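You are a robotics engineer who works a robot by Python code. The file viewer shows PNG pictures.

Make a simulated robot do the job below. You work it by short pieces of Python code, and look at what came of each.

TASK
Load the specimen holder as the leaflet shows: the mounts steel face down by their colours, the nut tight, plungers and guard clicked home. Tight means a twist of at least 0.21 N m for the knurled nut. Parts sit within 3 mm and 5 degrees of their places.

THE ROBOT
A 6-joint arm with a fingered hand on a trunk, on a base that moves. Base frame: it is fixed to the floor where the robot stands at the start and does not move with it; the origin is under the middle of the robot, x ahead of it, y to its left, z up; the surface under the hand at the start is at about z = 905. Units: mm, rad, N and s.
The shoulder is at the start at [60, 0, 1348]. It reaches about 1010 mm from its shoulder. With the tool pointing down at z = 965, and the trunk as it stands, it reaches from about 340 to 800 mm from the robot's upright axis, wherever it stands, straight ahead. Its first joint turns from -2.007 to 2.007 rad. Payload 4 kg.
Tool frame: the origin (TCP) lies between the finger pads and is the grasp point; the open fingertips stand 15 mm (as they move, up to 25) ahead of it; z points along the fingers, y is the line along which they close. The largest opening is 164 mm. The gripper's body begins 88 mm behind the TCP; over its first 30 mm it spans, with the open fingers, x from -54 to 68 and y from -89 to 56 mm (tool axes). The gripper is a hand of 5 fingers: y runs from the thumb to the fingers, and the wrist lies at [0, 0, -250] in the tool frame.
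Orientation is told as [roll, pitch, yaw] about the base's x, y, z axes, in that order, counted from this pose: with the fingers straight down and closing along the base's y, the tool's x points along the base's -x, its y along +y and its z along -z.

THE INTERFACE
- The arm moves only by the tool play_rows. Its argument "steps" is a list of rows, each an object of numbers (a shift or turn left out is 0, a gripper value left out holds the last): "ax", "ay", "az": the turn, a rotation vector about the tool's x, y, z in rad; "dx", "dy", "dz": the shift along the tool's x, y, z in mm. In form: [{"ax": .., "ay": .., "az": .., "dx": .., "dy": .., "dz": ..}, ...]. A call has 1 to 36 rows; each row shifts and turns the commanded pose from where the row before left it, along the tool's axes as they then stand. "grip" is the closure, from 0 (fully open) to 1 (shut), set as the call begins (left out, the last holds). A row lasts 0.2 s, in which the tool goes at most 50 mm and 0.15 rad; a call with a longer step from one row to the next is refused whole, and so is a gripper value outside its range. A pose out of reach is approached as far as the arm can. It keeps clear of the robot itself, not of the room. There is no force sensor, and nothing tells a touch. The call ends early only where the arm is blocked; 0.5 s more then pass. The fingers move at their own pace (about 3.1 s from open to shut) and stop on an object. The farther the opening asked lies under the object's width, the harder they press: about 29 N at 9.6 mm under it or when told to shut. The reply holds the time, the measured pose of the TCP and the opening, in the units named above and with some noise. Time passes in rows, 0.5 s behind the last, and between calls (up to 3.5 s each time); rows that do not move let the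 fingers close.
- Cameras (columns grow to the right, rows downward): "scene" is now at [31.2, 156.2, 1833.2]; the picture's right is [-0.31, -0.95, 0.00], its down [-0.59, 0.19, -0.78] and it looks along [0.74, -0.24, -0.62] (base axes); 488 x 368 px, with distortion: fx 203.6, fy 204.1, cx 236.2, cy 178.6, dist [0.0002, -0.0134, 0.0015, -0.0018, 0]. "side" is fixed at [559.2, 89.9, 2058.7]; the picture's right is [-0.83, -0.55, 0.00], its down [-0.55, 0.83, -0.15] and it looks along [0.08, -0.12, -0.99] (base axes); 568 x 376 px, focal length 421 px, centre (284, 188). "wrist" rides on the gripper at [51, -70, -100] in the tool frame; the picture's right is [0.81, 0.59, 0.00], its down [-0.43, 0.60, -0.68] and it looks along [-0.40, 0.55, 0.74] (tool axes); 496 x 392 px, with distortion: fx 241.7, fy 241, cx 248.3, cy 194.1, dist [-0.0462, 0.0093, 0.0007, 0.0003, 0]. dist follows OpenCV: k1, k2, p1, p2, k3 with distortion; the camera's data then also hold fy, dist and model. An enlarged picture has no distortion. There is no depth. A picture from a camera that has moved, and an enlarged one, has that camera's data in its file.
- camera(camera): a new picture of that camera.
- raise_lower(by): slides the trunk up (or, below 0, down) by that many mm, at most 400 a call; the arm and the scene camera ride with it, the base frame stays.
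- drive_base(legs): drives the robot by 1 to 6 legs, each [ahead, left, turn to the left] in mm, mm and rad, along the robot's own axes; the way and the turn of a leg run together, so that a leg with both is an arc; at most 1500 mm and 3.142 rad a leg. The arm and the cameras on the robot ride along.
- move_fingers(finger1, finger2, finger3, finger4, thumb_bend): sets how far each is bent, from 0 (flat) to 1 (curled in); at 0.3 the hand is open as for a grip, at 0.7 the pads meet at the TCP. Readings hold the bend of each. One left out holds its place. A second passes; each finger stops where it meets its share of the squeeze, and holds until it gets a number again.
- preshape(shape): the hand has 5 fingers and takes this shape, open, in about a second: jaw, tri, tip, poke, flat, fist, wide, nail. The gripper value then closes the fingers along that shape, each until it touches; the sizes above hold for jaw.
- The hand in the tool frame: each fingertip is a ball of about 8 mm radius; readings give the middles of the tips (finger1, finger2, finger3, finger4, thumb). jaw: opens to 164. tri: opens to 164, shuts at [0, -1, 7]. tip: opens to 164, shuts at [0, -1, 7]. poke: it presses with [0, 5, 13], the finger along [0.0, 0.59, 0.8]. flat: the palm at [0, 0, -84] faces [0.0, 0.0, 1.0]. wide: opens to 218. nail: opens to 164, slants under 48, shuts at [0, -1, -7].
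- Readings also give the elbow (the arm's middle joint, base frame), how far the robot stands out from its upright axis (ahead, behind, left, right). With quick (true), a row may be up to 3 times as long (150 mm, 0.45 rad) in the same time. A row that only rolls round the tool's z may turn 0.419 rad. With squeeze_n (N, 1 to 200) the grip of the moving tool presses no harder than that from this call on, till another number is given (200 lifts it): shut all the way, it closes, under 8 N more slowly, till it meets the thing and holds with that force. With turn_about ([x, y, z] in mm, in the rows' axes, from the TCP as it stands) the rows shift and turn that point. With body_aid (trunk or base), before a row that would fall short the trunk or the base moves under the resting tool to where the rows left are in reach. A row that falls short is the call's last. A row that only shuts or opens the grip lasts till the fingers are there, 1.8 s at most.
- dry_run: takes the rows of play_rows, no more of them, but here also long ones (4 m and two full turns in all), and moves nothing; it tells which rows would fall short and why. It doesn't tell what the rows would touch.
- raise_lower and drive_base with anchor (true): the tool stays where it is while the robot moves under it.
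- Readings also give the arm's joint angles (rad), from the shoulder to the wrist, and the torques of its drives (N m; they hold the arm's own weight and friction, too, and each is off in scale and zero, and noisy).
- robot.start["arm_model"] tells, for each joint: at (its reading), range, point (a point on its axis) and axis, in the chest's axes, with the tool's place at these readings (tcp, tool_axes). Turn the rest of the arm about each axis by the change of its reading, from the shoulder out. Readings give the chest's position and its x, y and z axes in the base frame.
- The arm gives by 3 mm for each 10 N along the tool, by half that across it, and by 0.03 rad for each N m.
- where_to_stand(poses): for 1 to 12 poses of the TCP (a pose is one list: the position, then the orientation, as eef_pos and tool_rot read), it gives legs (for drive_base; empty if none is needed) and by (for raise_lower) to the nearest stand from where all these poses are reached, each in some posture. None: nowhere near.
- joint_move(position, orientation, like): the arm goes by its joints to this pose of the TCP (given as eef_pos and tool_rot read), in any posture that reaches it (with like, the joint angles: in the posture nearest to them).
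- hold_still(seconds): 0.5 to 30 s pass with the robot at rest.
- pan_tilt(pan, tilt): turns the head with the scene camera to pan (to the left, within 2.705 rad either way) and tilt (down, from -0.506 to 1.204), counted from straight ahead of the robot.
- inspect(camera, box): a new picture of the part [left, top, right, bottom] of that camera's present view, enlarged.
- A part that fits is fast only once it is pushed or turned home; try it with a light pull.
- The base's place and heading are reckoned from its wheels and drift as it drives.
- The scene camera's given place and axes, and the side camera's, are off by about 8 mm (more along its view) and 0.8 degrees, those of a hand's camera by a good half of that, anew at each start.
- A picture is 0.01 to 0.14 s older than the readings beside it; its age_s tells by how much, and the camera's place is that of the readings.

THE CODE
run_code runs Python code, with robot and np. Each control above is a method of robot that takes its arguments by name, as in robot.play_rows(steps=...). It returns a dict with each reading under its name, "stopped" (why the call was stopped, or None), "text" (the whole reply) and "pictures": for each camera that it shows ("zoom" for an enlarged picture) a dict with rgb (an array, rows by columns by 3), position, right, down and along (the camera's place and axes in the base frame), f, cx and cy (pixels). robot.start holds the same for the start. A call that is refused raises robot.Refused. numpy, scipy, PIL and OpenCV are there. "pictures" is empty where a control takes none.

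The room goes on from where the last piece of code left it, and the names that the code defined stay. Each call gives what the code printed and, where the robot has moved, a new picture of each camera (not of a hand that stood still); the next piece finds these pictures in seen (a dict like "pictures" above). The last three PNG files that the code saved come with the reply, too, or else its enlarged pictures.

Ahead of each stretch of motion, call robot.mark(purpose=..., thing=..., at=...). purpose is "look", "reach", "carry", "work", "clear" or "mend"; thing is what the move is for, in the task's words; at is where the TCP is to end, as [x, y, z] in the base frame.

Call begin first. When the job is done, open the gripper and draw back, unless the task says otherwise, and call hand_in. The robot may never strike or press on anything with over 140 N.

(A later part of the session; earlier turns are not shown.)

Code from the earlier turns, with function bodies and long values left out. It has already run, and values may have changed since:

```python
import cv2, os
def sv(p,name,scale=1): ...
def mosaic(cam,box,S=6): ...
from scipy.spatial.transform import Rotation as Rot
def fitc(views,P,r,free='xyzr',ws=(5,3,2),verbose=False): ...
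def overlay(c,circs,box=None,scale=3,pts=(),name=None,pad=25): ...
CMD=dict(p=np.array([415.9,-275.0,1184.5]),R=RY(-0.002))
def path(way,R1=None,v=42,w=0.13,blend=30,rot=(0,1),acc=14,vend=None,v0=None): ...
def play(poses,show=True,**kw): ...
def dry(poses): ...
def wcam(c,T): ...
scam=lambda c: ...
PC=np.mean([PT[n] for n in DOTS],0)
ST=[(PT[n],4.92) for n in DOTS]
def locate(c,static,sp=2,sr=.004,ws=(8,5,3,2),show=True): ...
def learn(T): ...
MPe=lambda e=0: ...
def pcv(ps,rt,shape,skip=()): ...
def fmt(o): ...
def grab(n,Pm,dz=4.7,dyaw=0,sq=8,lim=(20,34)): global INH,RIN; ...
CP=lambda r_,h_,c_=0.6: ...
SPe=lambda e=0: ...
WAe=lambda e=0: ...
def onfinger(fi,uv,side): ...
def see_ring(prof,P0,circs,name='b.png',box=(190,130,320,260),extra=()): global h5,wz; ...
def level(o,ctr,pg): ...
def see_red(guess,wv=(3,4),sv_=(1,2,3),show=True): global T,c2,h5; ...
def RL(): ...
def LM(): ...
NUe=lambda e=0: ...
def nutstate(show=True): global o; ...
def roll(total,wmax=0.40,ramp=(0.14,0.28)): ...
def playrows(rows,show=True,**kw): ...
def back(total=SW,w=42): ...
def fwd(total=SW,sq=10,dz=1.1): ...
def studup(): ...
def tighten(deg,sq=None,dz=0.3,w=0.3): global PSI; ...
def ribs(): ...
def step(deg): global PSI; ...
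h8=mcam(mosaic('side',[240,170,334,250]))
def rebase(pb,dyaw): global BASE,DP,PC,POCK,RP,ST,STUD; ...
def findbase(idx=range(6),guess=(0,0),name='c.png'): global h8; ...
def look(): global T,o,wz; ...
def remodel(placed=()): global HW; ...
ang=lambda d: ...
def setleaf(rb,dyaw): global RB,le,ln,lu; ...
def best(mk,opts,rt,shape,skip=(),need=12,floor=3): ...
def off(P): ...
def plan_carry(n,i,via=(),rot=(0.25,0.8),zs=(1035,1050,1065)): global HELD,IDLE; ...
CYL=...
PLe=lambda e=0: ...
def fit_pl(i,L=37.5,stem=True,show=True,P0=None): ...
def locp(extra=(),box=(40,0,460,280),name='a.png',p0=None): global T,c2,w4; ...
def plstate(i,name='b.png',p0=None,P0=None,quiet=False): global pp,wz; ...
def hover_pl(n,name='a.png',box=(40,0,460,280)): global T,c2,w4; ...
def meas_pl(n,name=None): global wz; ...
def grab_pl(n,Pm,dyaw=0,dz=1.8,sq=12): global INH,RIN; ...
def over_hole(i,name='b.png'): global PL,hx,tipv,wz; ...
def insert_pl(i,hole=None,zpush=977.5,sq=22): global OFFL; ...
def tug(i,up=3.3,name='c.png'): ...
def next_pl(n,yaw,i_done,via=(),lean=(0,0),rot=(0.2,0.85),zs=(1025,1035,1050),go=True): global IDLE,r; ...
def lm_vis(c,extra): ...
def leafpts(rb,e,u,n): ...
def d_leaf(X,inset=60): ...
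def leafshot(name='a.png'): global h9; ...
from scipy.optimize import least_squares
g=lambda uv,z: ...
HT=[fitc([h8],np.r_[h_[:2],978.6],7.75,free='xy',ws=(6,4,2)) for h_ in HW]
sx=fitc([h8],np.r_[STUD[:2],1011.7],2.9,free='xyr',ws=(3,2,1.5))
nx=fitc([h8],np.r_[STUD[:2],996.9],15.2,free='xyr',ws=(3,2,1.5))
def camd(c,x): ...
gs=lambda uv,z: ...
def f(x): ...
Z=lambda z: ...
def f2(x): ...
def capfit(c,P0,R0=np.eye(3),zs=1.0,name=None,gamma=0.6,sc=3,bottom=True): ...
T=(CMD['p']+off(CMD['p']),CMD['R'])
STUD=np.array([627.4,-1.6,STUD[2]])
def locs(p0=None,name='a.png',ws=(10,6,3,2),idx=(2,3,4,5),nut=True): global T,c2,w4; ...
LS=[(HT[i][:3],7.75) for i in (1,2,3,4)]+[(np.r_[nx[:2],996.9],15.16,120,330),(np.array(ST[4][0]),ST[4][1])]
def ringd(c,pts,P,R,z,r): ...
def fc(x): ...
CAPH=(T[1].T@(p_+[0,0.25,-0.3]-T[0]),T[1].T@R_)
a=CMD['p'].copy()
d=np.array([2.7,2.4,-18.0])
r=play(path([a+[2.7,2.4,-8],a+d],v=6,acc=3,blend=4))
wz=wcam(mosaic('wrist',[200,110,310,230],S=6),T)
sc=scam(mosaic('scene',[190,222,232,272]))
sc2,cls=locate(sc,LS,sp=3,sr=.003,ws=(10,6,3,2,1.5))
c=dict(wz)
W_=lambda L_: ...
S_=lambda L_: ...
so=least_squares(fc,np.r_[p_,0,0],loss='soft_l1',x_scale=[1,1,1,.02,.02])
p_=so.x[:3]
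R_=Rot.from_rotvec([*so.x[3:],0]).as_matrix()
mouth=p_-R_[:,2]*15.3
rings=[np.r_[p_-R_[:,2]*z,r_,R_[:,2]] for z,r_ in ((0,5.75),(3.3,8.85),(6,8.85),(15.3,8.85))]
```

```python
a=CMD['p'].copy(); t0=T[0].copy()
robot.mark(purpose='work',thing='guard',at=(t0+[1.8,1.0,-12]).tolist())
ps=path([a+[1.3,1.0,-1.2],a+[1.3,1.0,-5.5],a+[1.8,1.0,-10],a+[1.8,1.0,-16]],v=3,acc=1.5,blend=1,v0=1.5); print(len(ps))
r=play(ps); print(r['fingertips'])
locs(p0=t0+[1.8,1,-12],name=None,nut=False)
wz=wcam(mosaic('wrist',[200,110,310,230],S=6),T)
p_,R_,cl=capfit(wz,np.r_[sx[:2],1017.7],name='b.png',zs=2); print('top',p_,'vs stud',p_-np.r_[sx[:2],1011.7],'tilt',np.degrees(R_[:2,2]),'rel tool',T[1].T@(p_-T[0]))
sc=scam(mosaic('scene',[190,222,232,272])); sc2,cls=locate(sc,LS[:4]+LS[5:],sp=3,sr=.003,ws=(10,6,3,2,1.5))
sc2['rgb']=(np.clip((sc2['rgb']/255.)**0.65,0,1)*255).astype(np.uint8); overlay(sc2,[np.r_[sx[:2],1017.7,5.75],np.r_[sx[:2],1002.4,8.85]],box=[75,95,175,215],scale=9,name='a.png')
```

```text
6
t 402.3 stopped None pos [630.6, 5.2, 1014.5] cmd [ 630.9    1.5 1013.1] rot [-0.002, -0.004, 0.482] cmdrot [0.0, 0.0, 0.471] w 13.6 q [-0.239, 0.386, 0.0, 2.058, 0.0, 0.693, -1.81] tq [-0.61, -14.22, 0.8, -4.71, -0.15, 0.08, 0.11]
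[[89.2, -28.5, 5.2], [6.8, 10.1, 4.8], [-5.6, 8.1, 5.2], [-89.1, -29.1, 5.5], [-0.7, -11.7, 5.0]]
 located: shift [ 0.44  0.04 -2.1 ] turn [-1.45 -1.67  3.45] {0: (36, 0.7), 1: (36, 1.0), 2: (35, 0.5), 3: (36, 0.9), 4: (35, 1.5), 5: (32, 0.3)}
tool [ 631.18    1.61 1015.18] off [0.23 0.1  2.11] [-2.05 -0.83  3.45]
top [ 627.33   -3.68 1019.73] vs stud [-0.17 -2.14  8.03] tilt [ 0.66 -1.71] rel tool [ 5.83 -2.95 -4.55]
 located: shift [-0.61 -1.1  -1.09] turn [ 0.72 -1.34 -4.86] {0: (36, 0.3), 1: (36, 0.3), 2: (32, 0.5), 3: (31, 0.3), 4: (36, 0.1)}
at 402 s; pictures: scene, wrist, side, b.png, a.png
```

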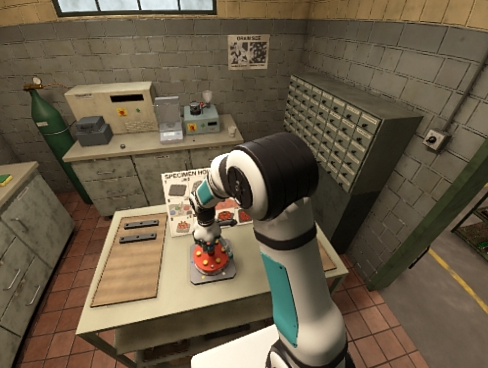

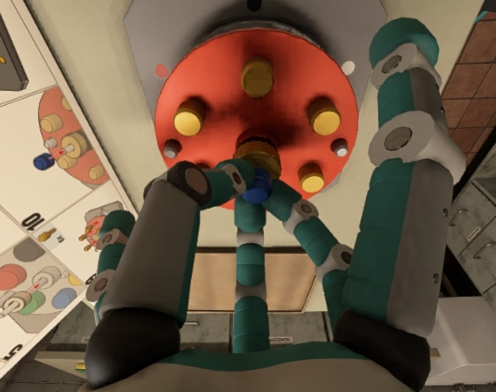

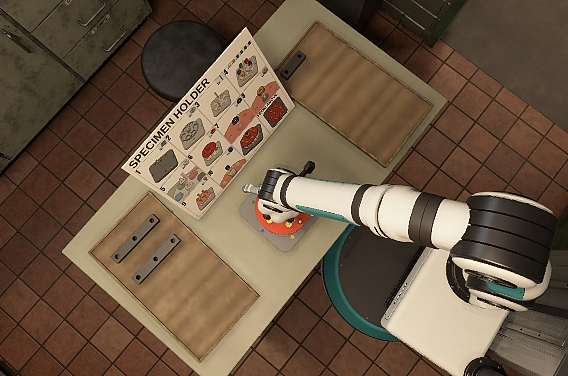

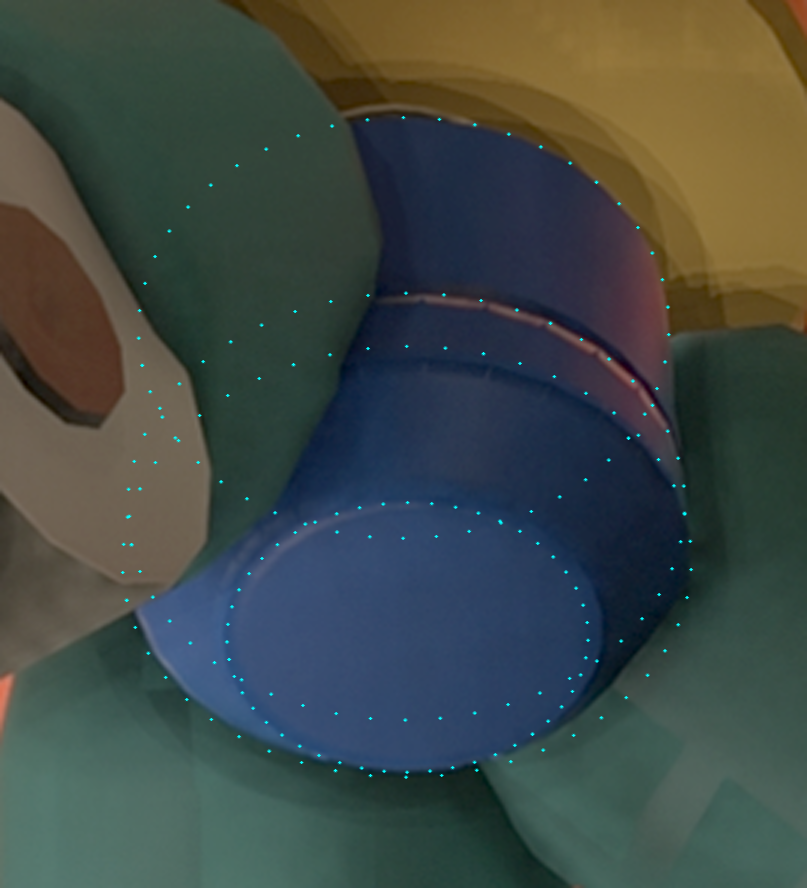

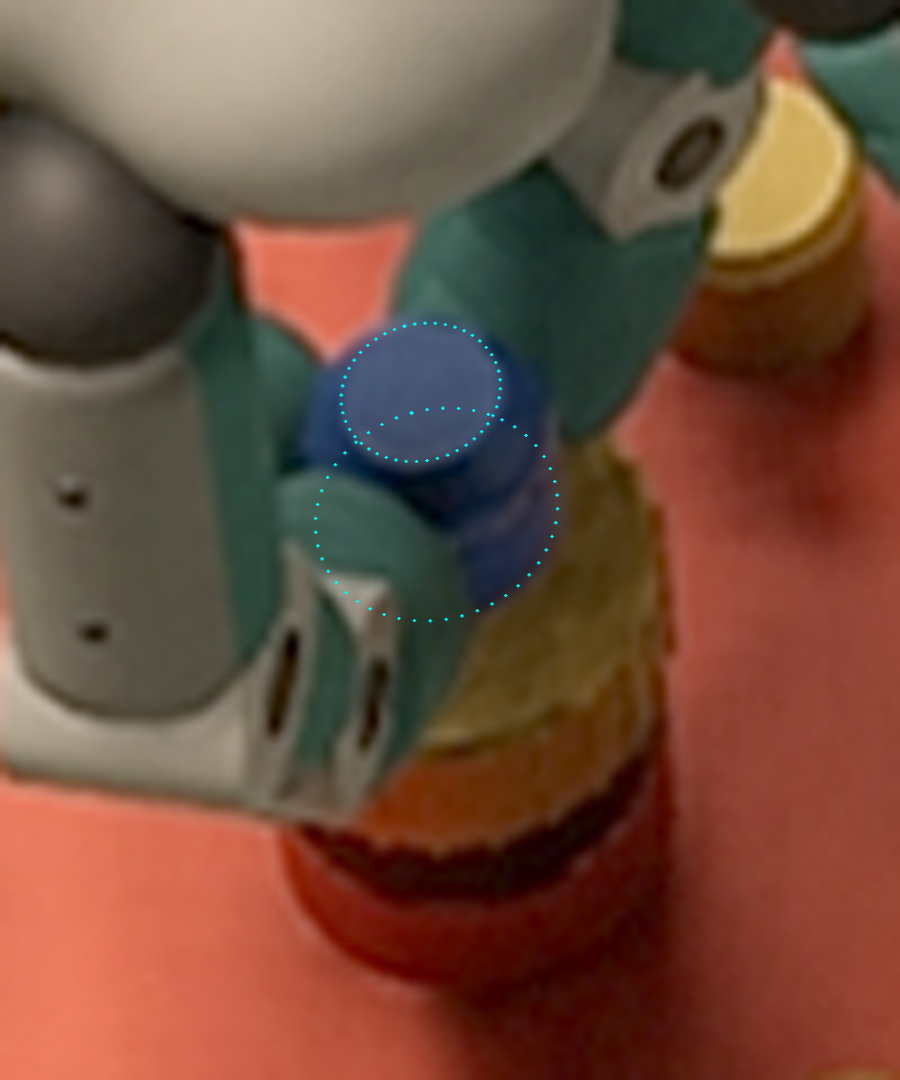

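```python
def capstate(p0,name=None):
    global wz,sc2
    locs(p0=p0,name=None,nut=False)
    wz=wcam(mosaic('wrist',[200,110,310,230],S=6),T)
    p_,R_,cl=capfit(wz,np.r_[sx[:2],1017.7],zs=2)
    # along the view ray onto the stud's axis
    d_=p_-wz['position']; t_=((np.r_[sx[:2]]-wz['position'][:2])@d_[:2])/(d_[:2]@d_[:2]); q=wz['position']+t_*d_
    print('cap top on axis',q,'tilt',np.degrees(R_[:2,2]))
    if name:
        sc=scam(mosaic('scene',[190,222,232,272])); sc2,cls=locate(sc,LS[:4]+LS[5:],sp=3,sr=.003,ws=(10,6,3,2,1.5),show=False)
        sc2['rgb']=(np.clip((sc2['rgb']/255.)**0.65,0,1)*255).astype(np.uint8); overlay(sc2,[np.r_[sx[:2],1017.7,5.75],np.r_[sx[:2],1002.4,8.85]],box=[75,95,175,215],scale=8,name=name)
    return q
q0=capstate(T[0].copy())
r=play(path([CMD['p']+[0,0,-2.5]],v=3,acc=2),squeeze_n=14); print(r['fingertips'])
q1=capstate(T[0]-[0,0,1],'a.png')
robot.mark(purpose='work',thing='guard',at=(T[0]+[0,0,2]).tolist())
r=play(path([np.r_[CMD['p'][:2],T[0][2]+4.2]],v=4,acc=3)); print(r['fingertips'])
q2=capstate(T[0]+[0,0,2],'b.png')
```

```text
located: shift [0.24 0.08 0.06] turn [-1.2  -1.41  3.71] {0: (36, 0.8), 1: (36, 1.0), 2: (36, 0.6), 3: (36, 0.9), 4: (35, 1.5), 5: (32, 0.3)}
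tool [ 631.2     1.62 1015.14] off [0.26 0.12 2.06] [-1.71 -0.71  3.71]
cap top on axis [ 627.58   -1.54 1017.42] tilt [ 0.7  -1.73]
t 402.8 stopped None pos [631.2, 4.7, 1015.3] cmd [ 630.9    1.5 1010.6] rot [-0.003, -0.005, 0.484] cmdrot [0.0, 0.0, 0.471] w 13.7 q [-0.239, 0.389, 0.0, 2.056, 0.0, 0.689, -1.81] tq [-0.26, -13.3, 0.72, -4.07, -0.28, -0.05, 0.11]
[[89.2, -28.5, 5.2], [6.8, 10.1, 4.8], [-5.8, 6.0, 3.7], [-89.1, -29.1, 5.5], [-0.1, -9.5, 3.9]]
 located: shift [ 0.78  0.2  -0.19] turn [-0.79 -1.13  3.96] {0: (36, 0.7), 1: (36, 1.0), 2: (32, 0.9), 3: (36, 1.0), 4: (36, 1.5), 5: (34, 0.4)}
tool [ 631.71    1.79 1013.89] off [0.77 0.29 3.32] [-1.22 -0.65  3.96]
cap top on axis [ 627.68   -1.55 1017.44] tilt [ 0.82 -1.66]
t 403.9 stopped None pos [630.3, 3.9, 1017.0] cmd [ 630.9    1.5 1018.1] rot [0.0, -0.003, 0.482] cmdrot [0.0, 0.0, 0.471] w 12.0 q [-0.239, 0.38, 0.0, 2.058, 0.0, 0.698, -1.81] tq [-0.28, -18.16, 0.8, -5.58, -0.24, 0.36, 0.1]
[[89.2, -28.5, 5.2], [8.1, 11.0, 4.9], [-5.4, 8.0, 4.9], [-89.1, -29.1, 5.5], [-0.4, -10.7, 4.2]]
 located: shift [-0.18 -0.48  0.5 ] turn [-0.06 -2.4   3.11] {0: (36, 0.8), 1: (36, 0.9), 2: (33, 1.0), 3: (36, 0.8), 4: (36, 0.7), 5: (32, 1.1)}
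tool [ 631.48    1.35 1016.42] off [ 0.53 -0.15 -1.67] [-1.14 -2.11  3.11]
cap top on axis [ 627.6    -1.55 1017.77] tilt [ 0.3 -1.9]
at 404 s; pictures: scene, wrist, side, a.png, b.png
```

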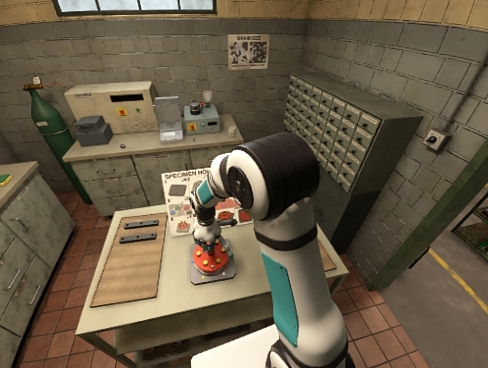

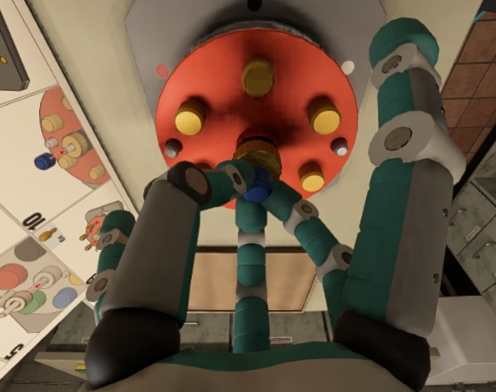

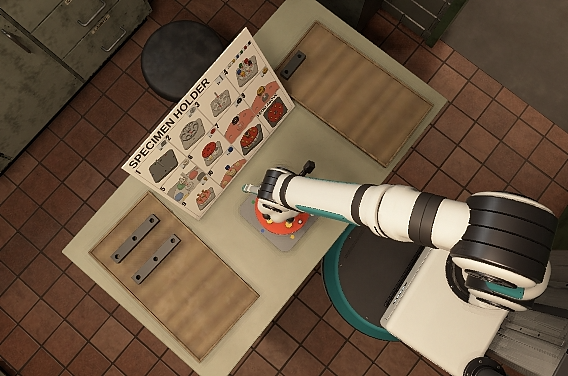

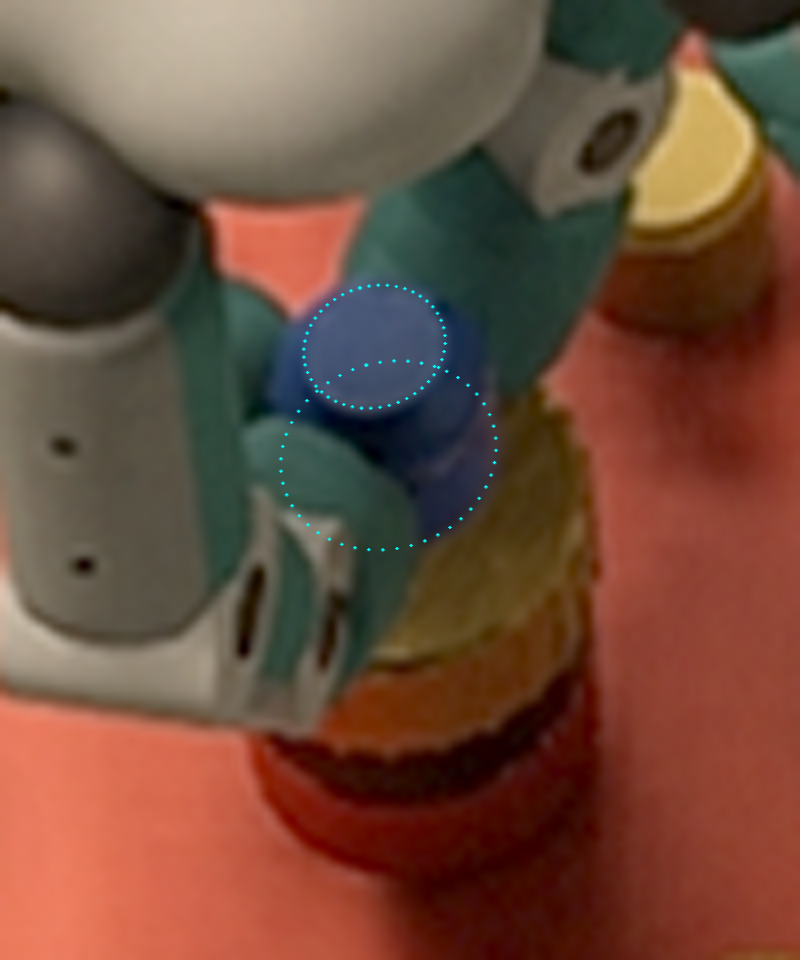

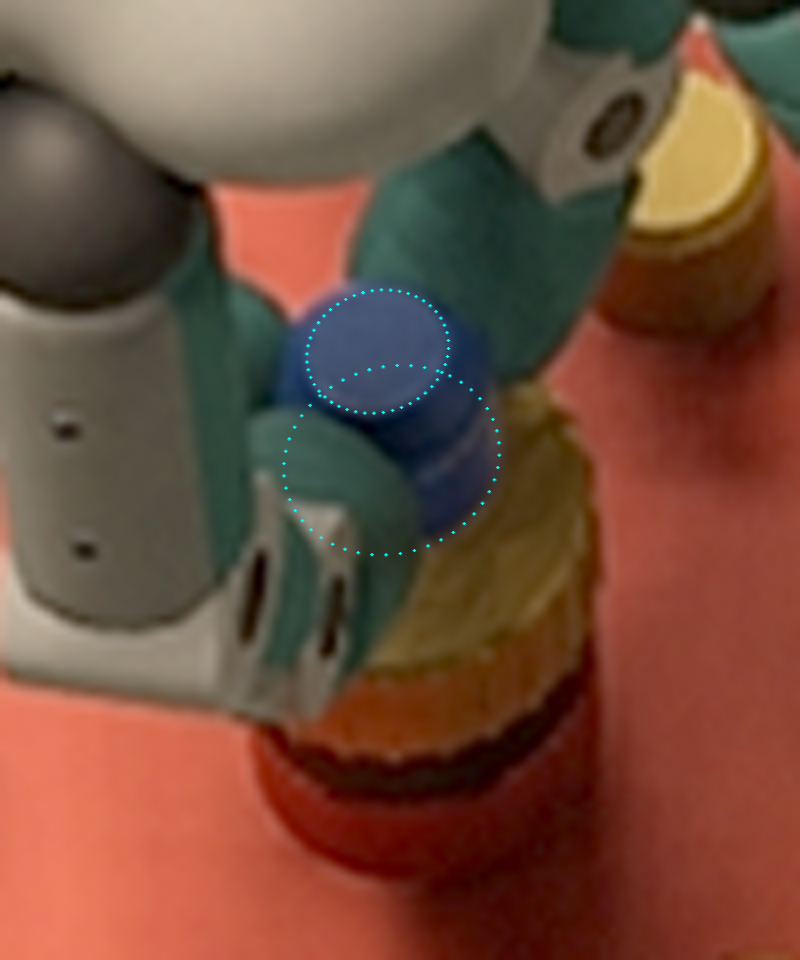

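```python
r=play(path([CMD['p']+[0.3,0,2.3]],v=4,acc=3)); print(r['fingertips'])
q3=capstate(T[0]+[0,0,1],'b.png')
```

```text
t 404.6 stopped None pos [630.7, 4.2, 1017.5] cmd [ 631.2    1.5 1020.4] rot [0.0, -0.003, 0.482] cmdrot [0.0, 0.0, 0.471] w 11.1 q [-0.239, 0.38, 0.0, 2.058, 0.0, 0.7, -1.808] tq [-1.2, -19.24, 0.78, -6.31, -0.15, 0.43, 0.15]
[[89.2, -28.5, 5.2], [8.1, 11.0, 4.9], [-5.4, 8.0, 4.9], [-89.1, -29.1, 5.5], [-0.4, -10.7, 4.2]]
 located: shift [ 0.38  0.19 -0.13] turn [-0.46 -1.96  3.14] {0: (36, 0.8), 1: (36, 0.8), 2: (33, 1.1), 3: (36, 0.9), 4: (36, 0.6), 5: (32, 1.1)}
tool [ 631.75    1.54 1017.27] off [ 0.5   0.03 -3.12] [-1.31 -1.54  3.14]
cap top on axis [ 627.74   -1.56 1017.81] tilt [ 0.49 -1.88]
at 405 s; pictures: scene, wrist, side, b.png
```

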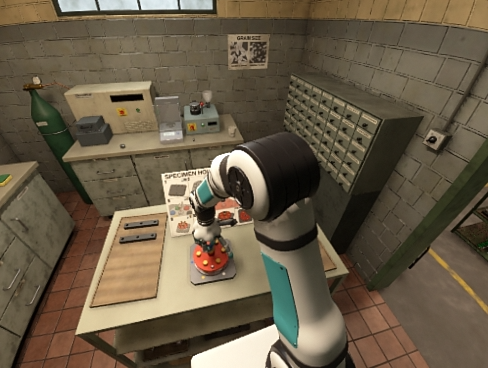

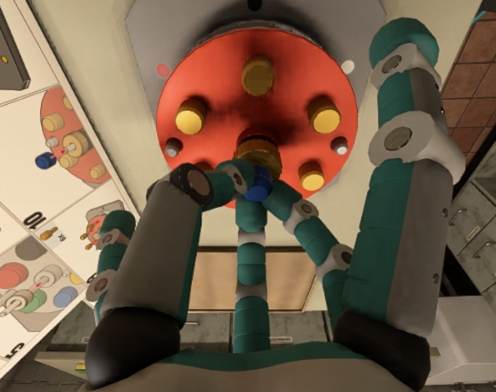

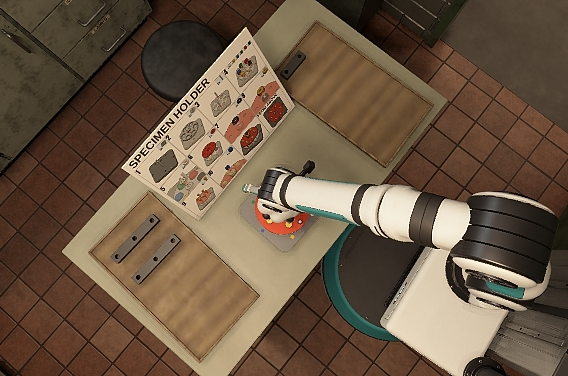

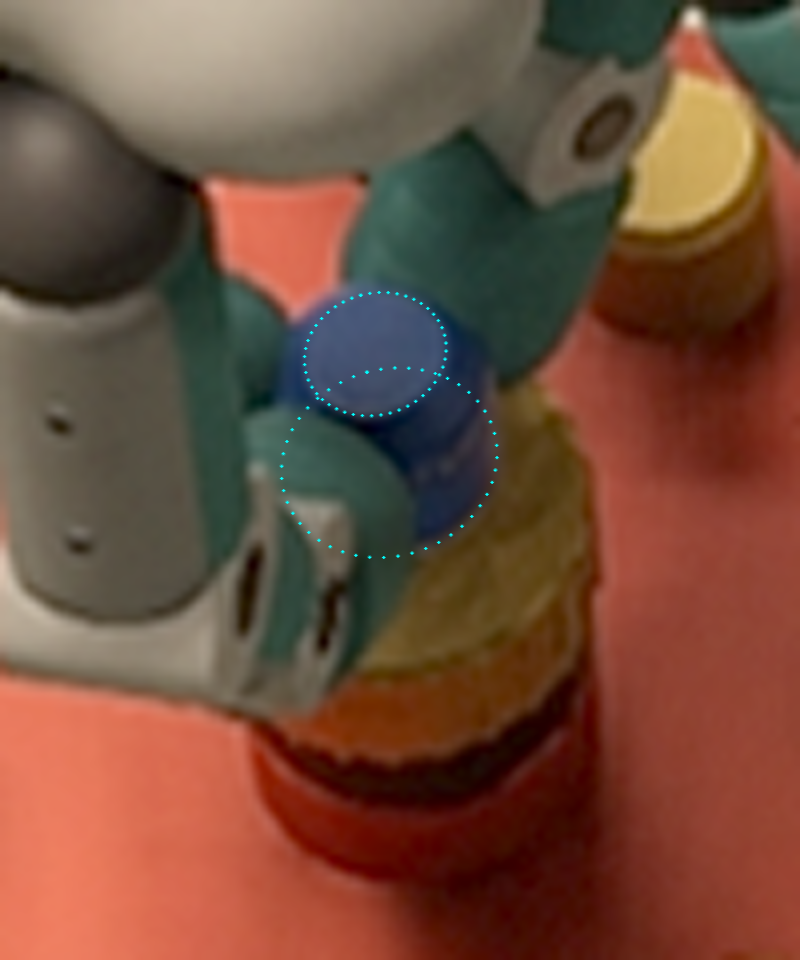

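```python
CYL['cap']=(*STUD[:2],9,1017.7); a=CMD['p'].copy()
ps=[(a+[0,0,-1.0],CMD['R']),(a+[0,0,-0.5],CMD['R'])]+path([a+[0,0,70],[545,-110,1130]],CMD['R'],v=36,acc=9,blend=35)
for rt_ in (25,50,88): print(rt_,fmt(pcv(ps,rt_,'tri',('cap',))))
t_=dry(ps); print(t_[:40]); assert 'every row' in t_
robot.mark(purpose='clear',thing='guard',at=[545,-110,1130])
r=play(ps,grip=0.0,squeeze_n=200); print(r['fingertips'])
```

```text
25 9nut 9nut 11 15 27 48 66 80 99 115 125 132
50 25 25 27 34 45 61 72 80 92 108 121 130
88 34 34 36 44 59 81 91 90 93 102 111 117
every row is in reach
fingertips at the 
t 407.5 stopped None pos [544.8, -108.1, 1129.4] cmd [ 545. -110. 1130.] rot [0.0, -0.003, 0.482] cmdrot [0.0, 0.0, 0.471] w 152.7 q [0.01, -0.068, 0.0, 2.29, 0.002, 0.918, -2.059] tq [-1.07, -9.44, 0.88, -7.46, -0.2, -0.01, 0.14]
[[110.5, -36.3, -9.0], [51.5, 71.0, 7.3], [-51.4, 69.9, 7.3], [-105.7, -33.5, -3.6], [-0.1, -86.9, 7.1]]
at 407 s; pictures: scene, wrist, side
```

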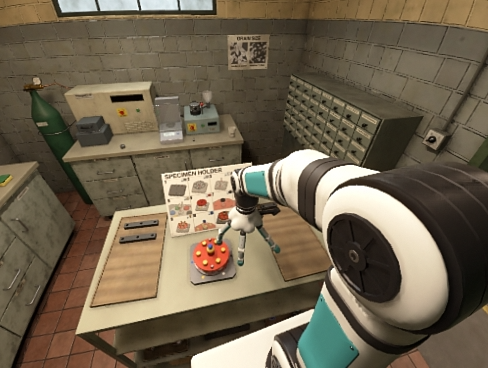

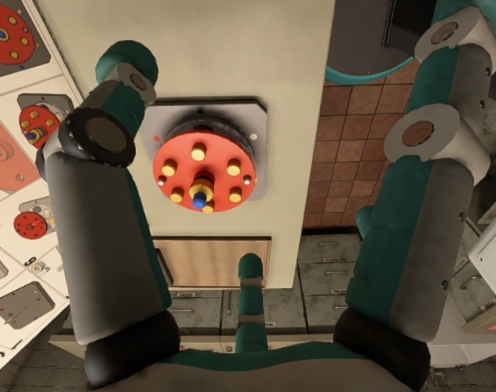

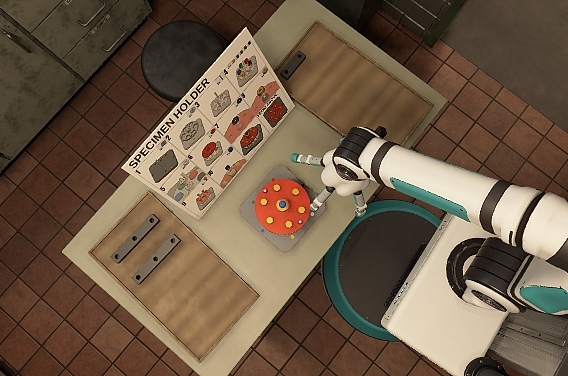

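```python
pb,dyb=findbase(idx=(0,3,4,5),name='c.png'); print('holder moved',pb[:2]-PC[:2],np.degrees(dyb))
wf=wcam(mosaic('wrist',[135,90,280,225],S=6),(CMD['p']+[0.3,0.2,0],CMD['R']))
Ld=[(np.array(ST[k][0]),ST[k][1]) for k in (0,1,2)]+[(np.r_[nx[:2],996.9],15.16,200,340)]
wf2,cl=locate(wf,Ld+[(x_[:3],7.75) for x_ in HT[1:2]+HT[2:]],sp=2,sr=.003,ws=(14,8,5,3,2))
sc=scam(mosaic('scene',[186,232,240,286])); sc2,cls=locate(sc,[(x_[:3],7.75) for x_ in HT[:5]]+[(np.array(ST[k][0]),ST[k][1]) for k in (2,3,4)],sp=3,sr=.003,ws=(10,6,3,2,1.5))
for i,x_ in enumerate(HT):
    q=fitc([wf2,h8],x_[:3],7.75,free='xyz',ws=(3,2)); print('plunger',i,q[:3],'radius from stud',np.linalg.norm(q[:2]-sx[:2]).round(2))
q=fitc([wf2,h8],np.r_[sx[:2],1017.7],5.6,free='xyz',ws=(3,2)); print('guard top',q[:3],q[:2]-sx[:2])
im=(np.clip((wf['rgb']/255.)**0.7,0,1)*255).astype(np.uint8); sv(cv2.resize(im[::-1,::-1],None,fx=1.5,fy=1.5,interpolation=cv2.INTER_CUBIC),'a.png')
im=(np.clip((sc['rgb']/255.)**0.8,0,1)*255).astype(np.uint8); sv(cv2.resize(im,None,fx=3.5,fy=3.5,interpolation=cv2.INTER_CUBIC),'b.png')
leafshot('c.png')
```

```text
view 0 adj [ 0. -0.  0. -0. -0.  0.] {0: (18, 0.1), 1: (24, 0.2), 2: (24, 0.0), 3: (23, 0.0)}
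 pose [627.29  -1.7  920.57] rpy deg [ 0.    0.   -0.03]
holder moved [-0.04  0.02] -0.030801717868270146
 located: shift [0.13 0.24 0.44] turn [-4.09 -1.4   4.43] {0: (36, 0.5), 1: (36, 0.2), 2: (36, 0.3), 3: (34, 0.4), 4: (36, 0.6), 5: (36, 0.9), 6: (36, 1.1), 7: (32, 1.4), 8: (36, 1.2)}
 located: shift [-0.01 -1.5  -1.28] turn [ 1.39 -0.9  -5.28] {0: (36, 0.3), 1: (36, 0.3), 2: (36, 0.4), 3: (36, 0.3), 4: (36, 0.3), 5: (36, 0.1), 6: (36, 0.1), 7: (36, 0.1)}
plunger 0 [673.39  16.76 978.84] radius from stud 49.4
plunger 1 [633.97  47.76 978.79] radius from stud 49.71
plunger 2 [587.68  29.15 979.11] radius from stud 50.27
plunger 3 [580.75 -20.24 979.46] radius from stud 50.35
plunger 4 [619.93 -51.11 979.38] radius from stud 50.15
plunger 5 [666.28 -32.61 979.16] radius from stud 49.69
guard top [ 627.57   -1.26 1017.68] [0.07 0.27]
at 408 s; pictures: a.png, b.png, c.png
```

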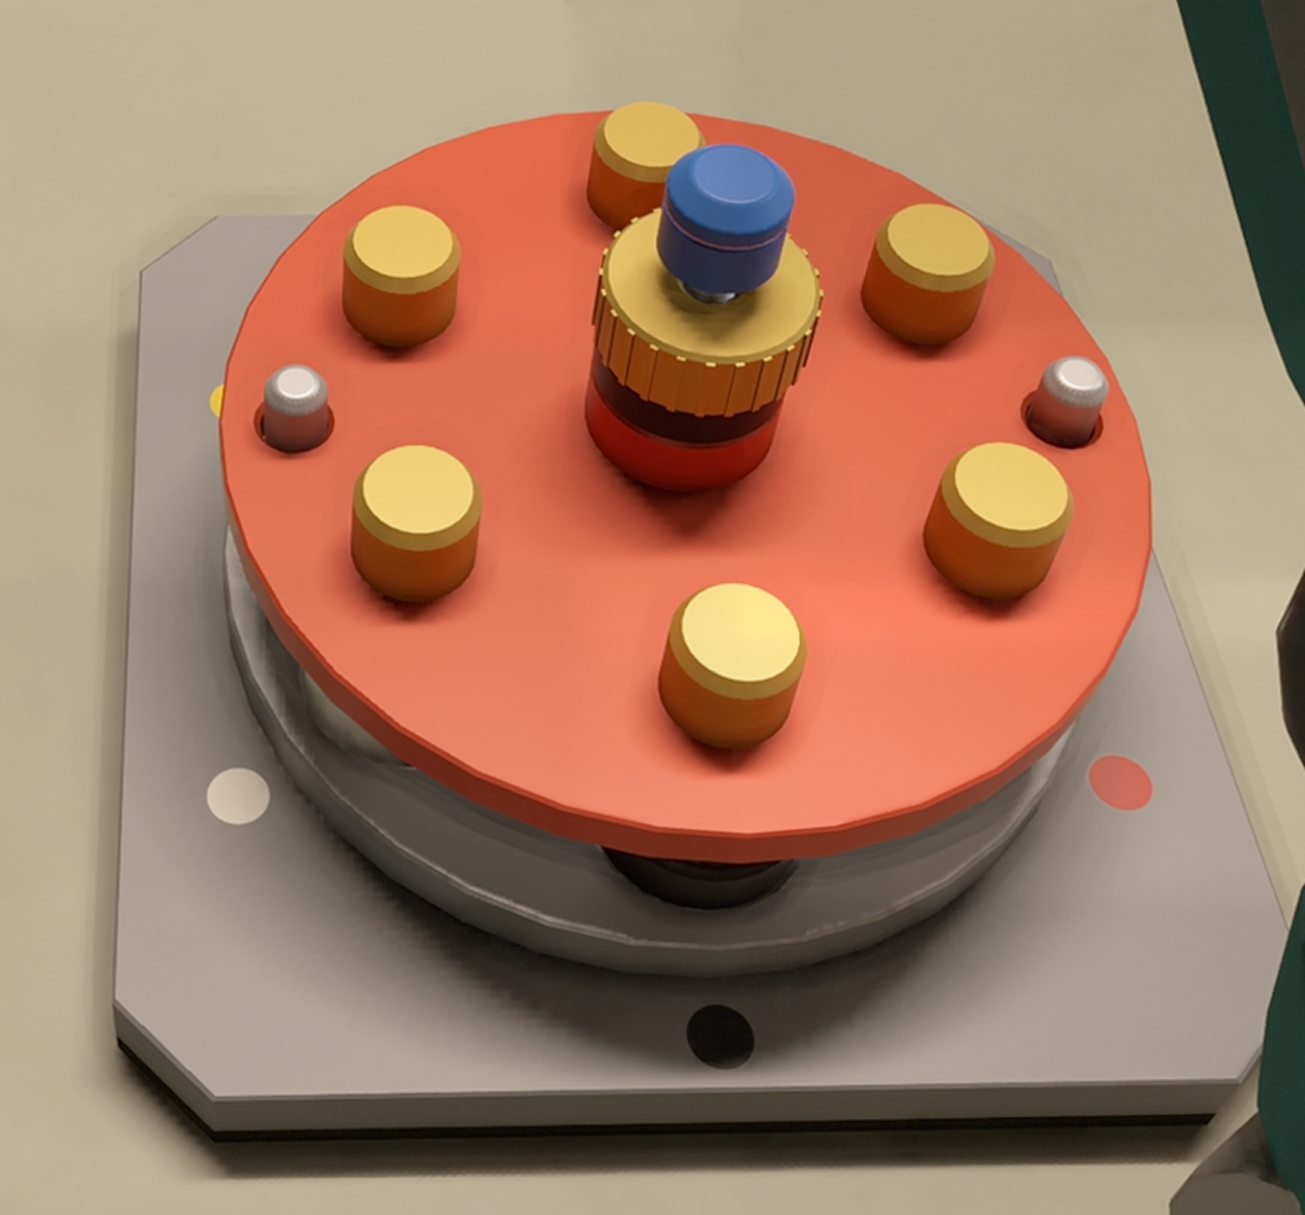

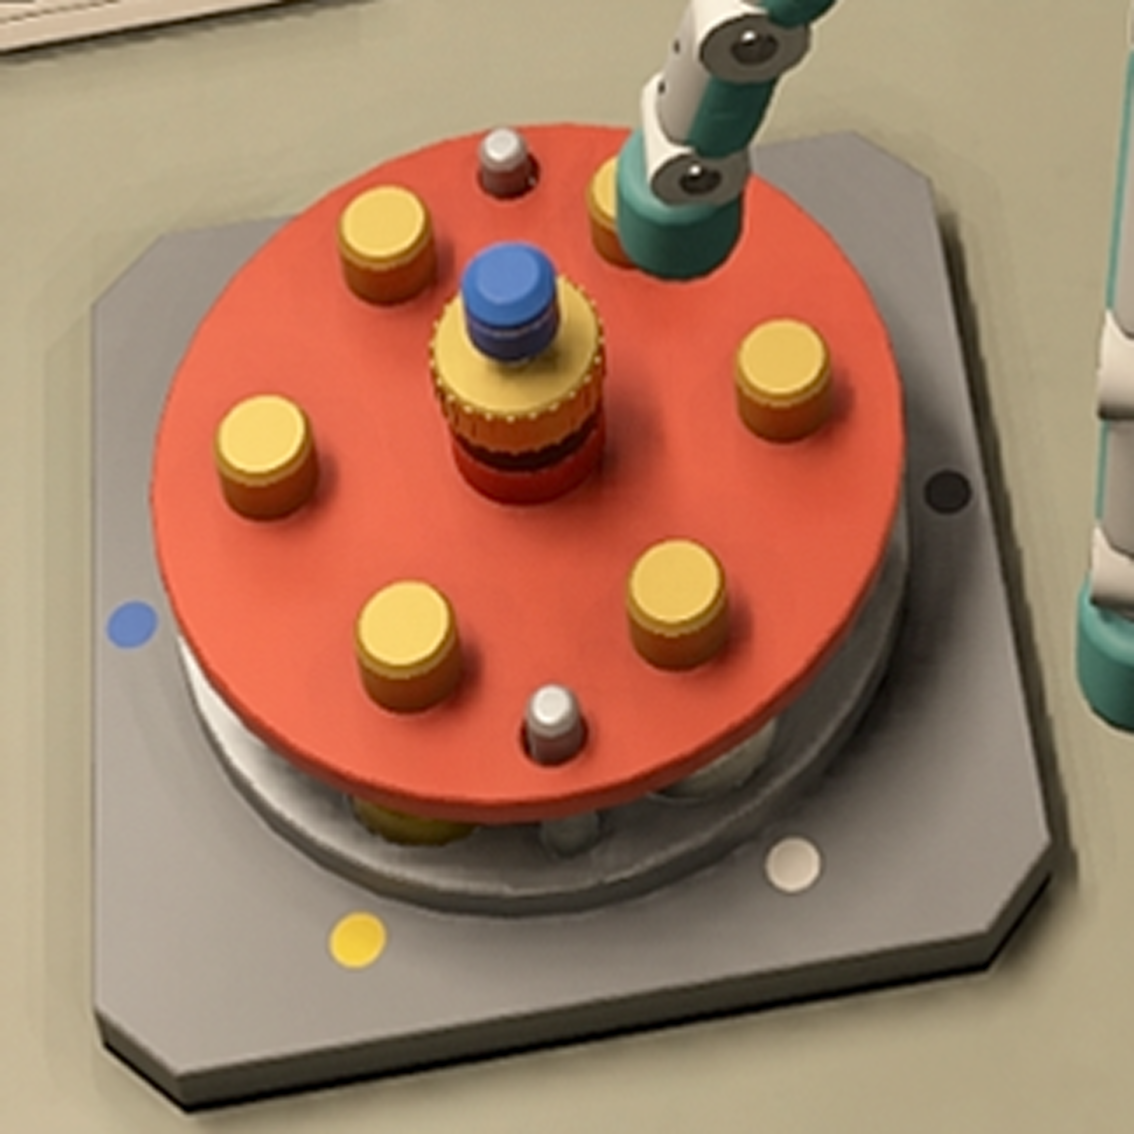

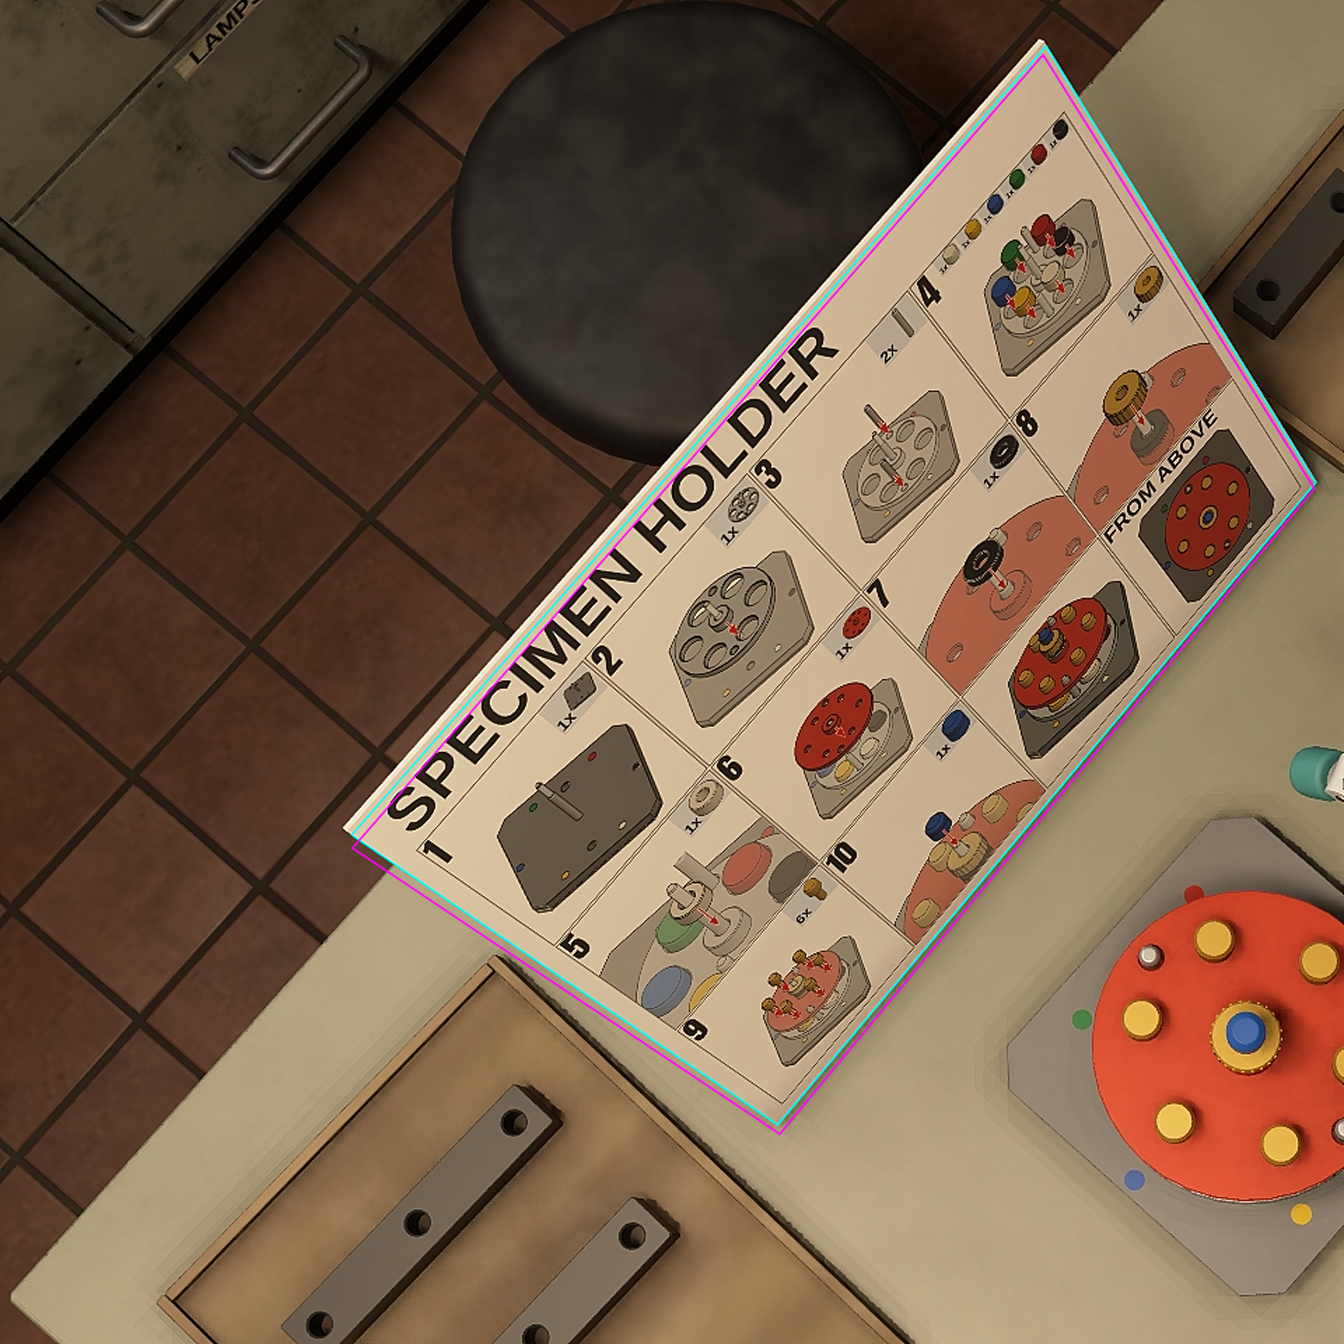

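Request:
hand_in()

```text
Handed in.
```

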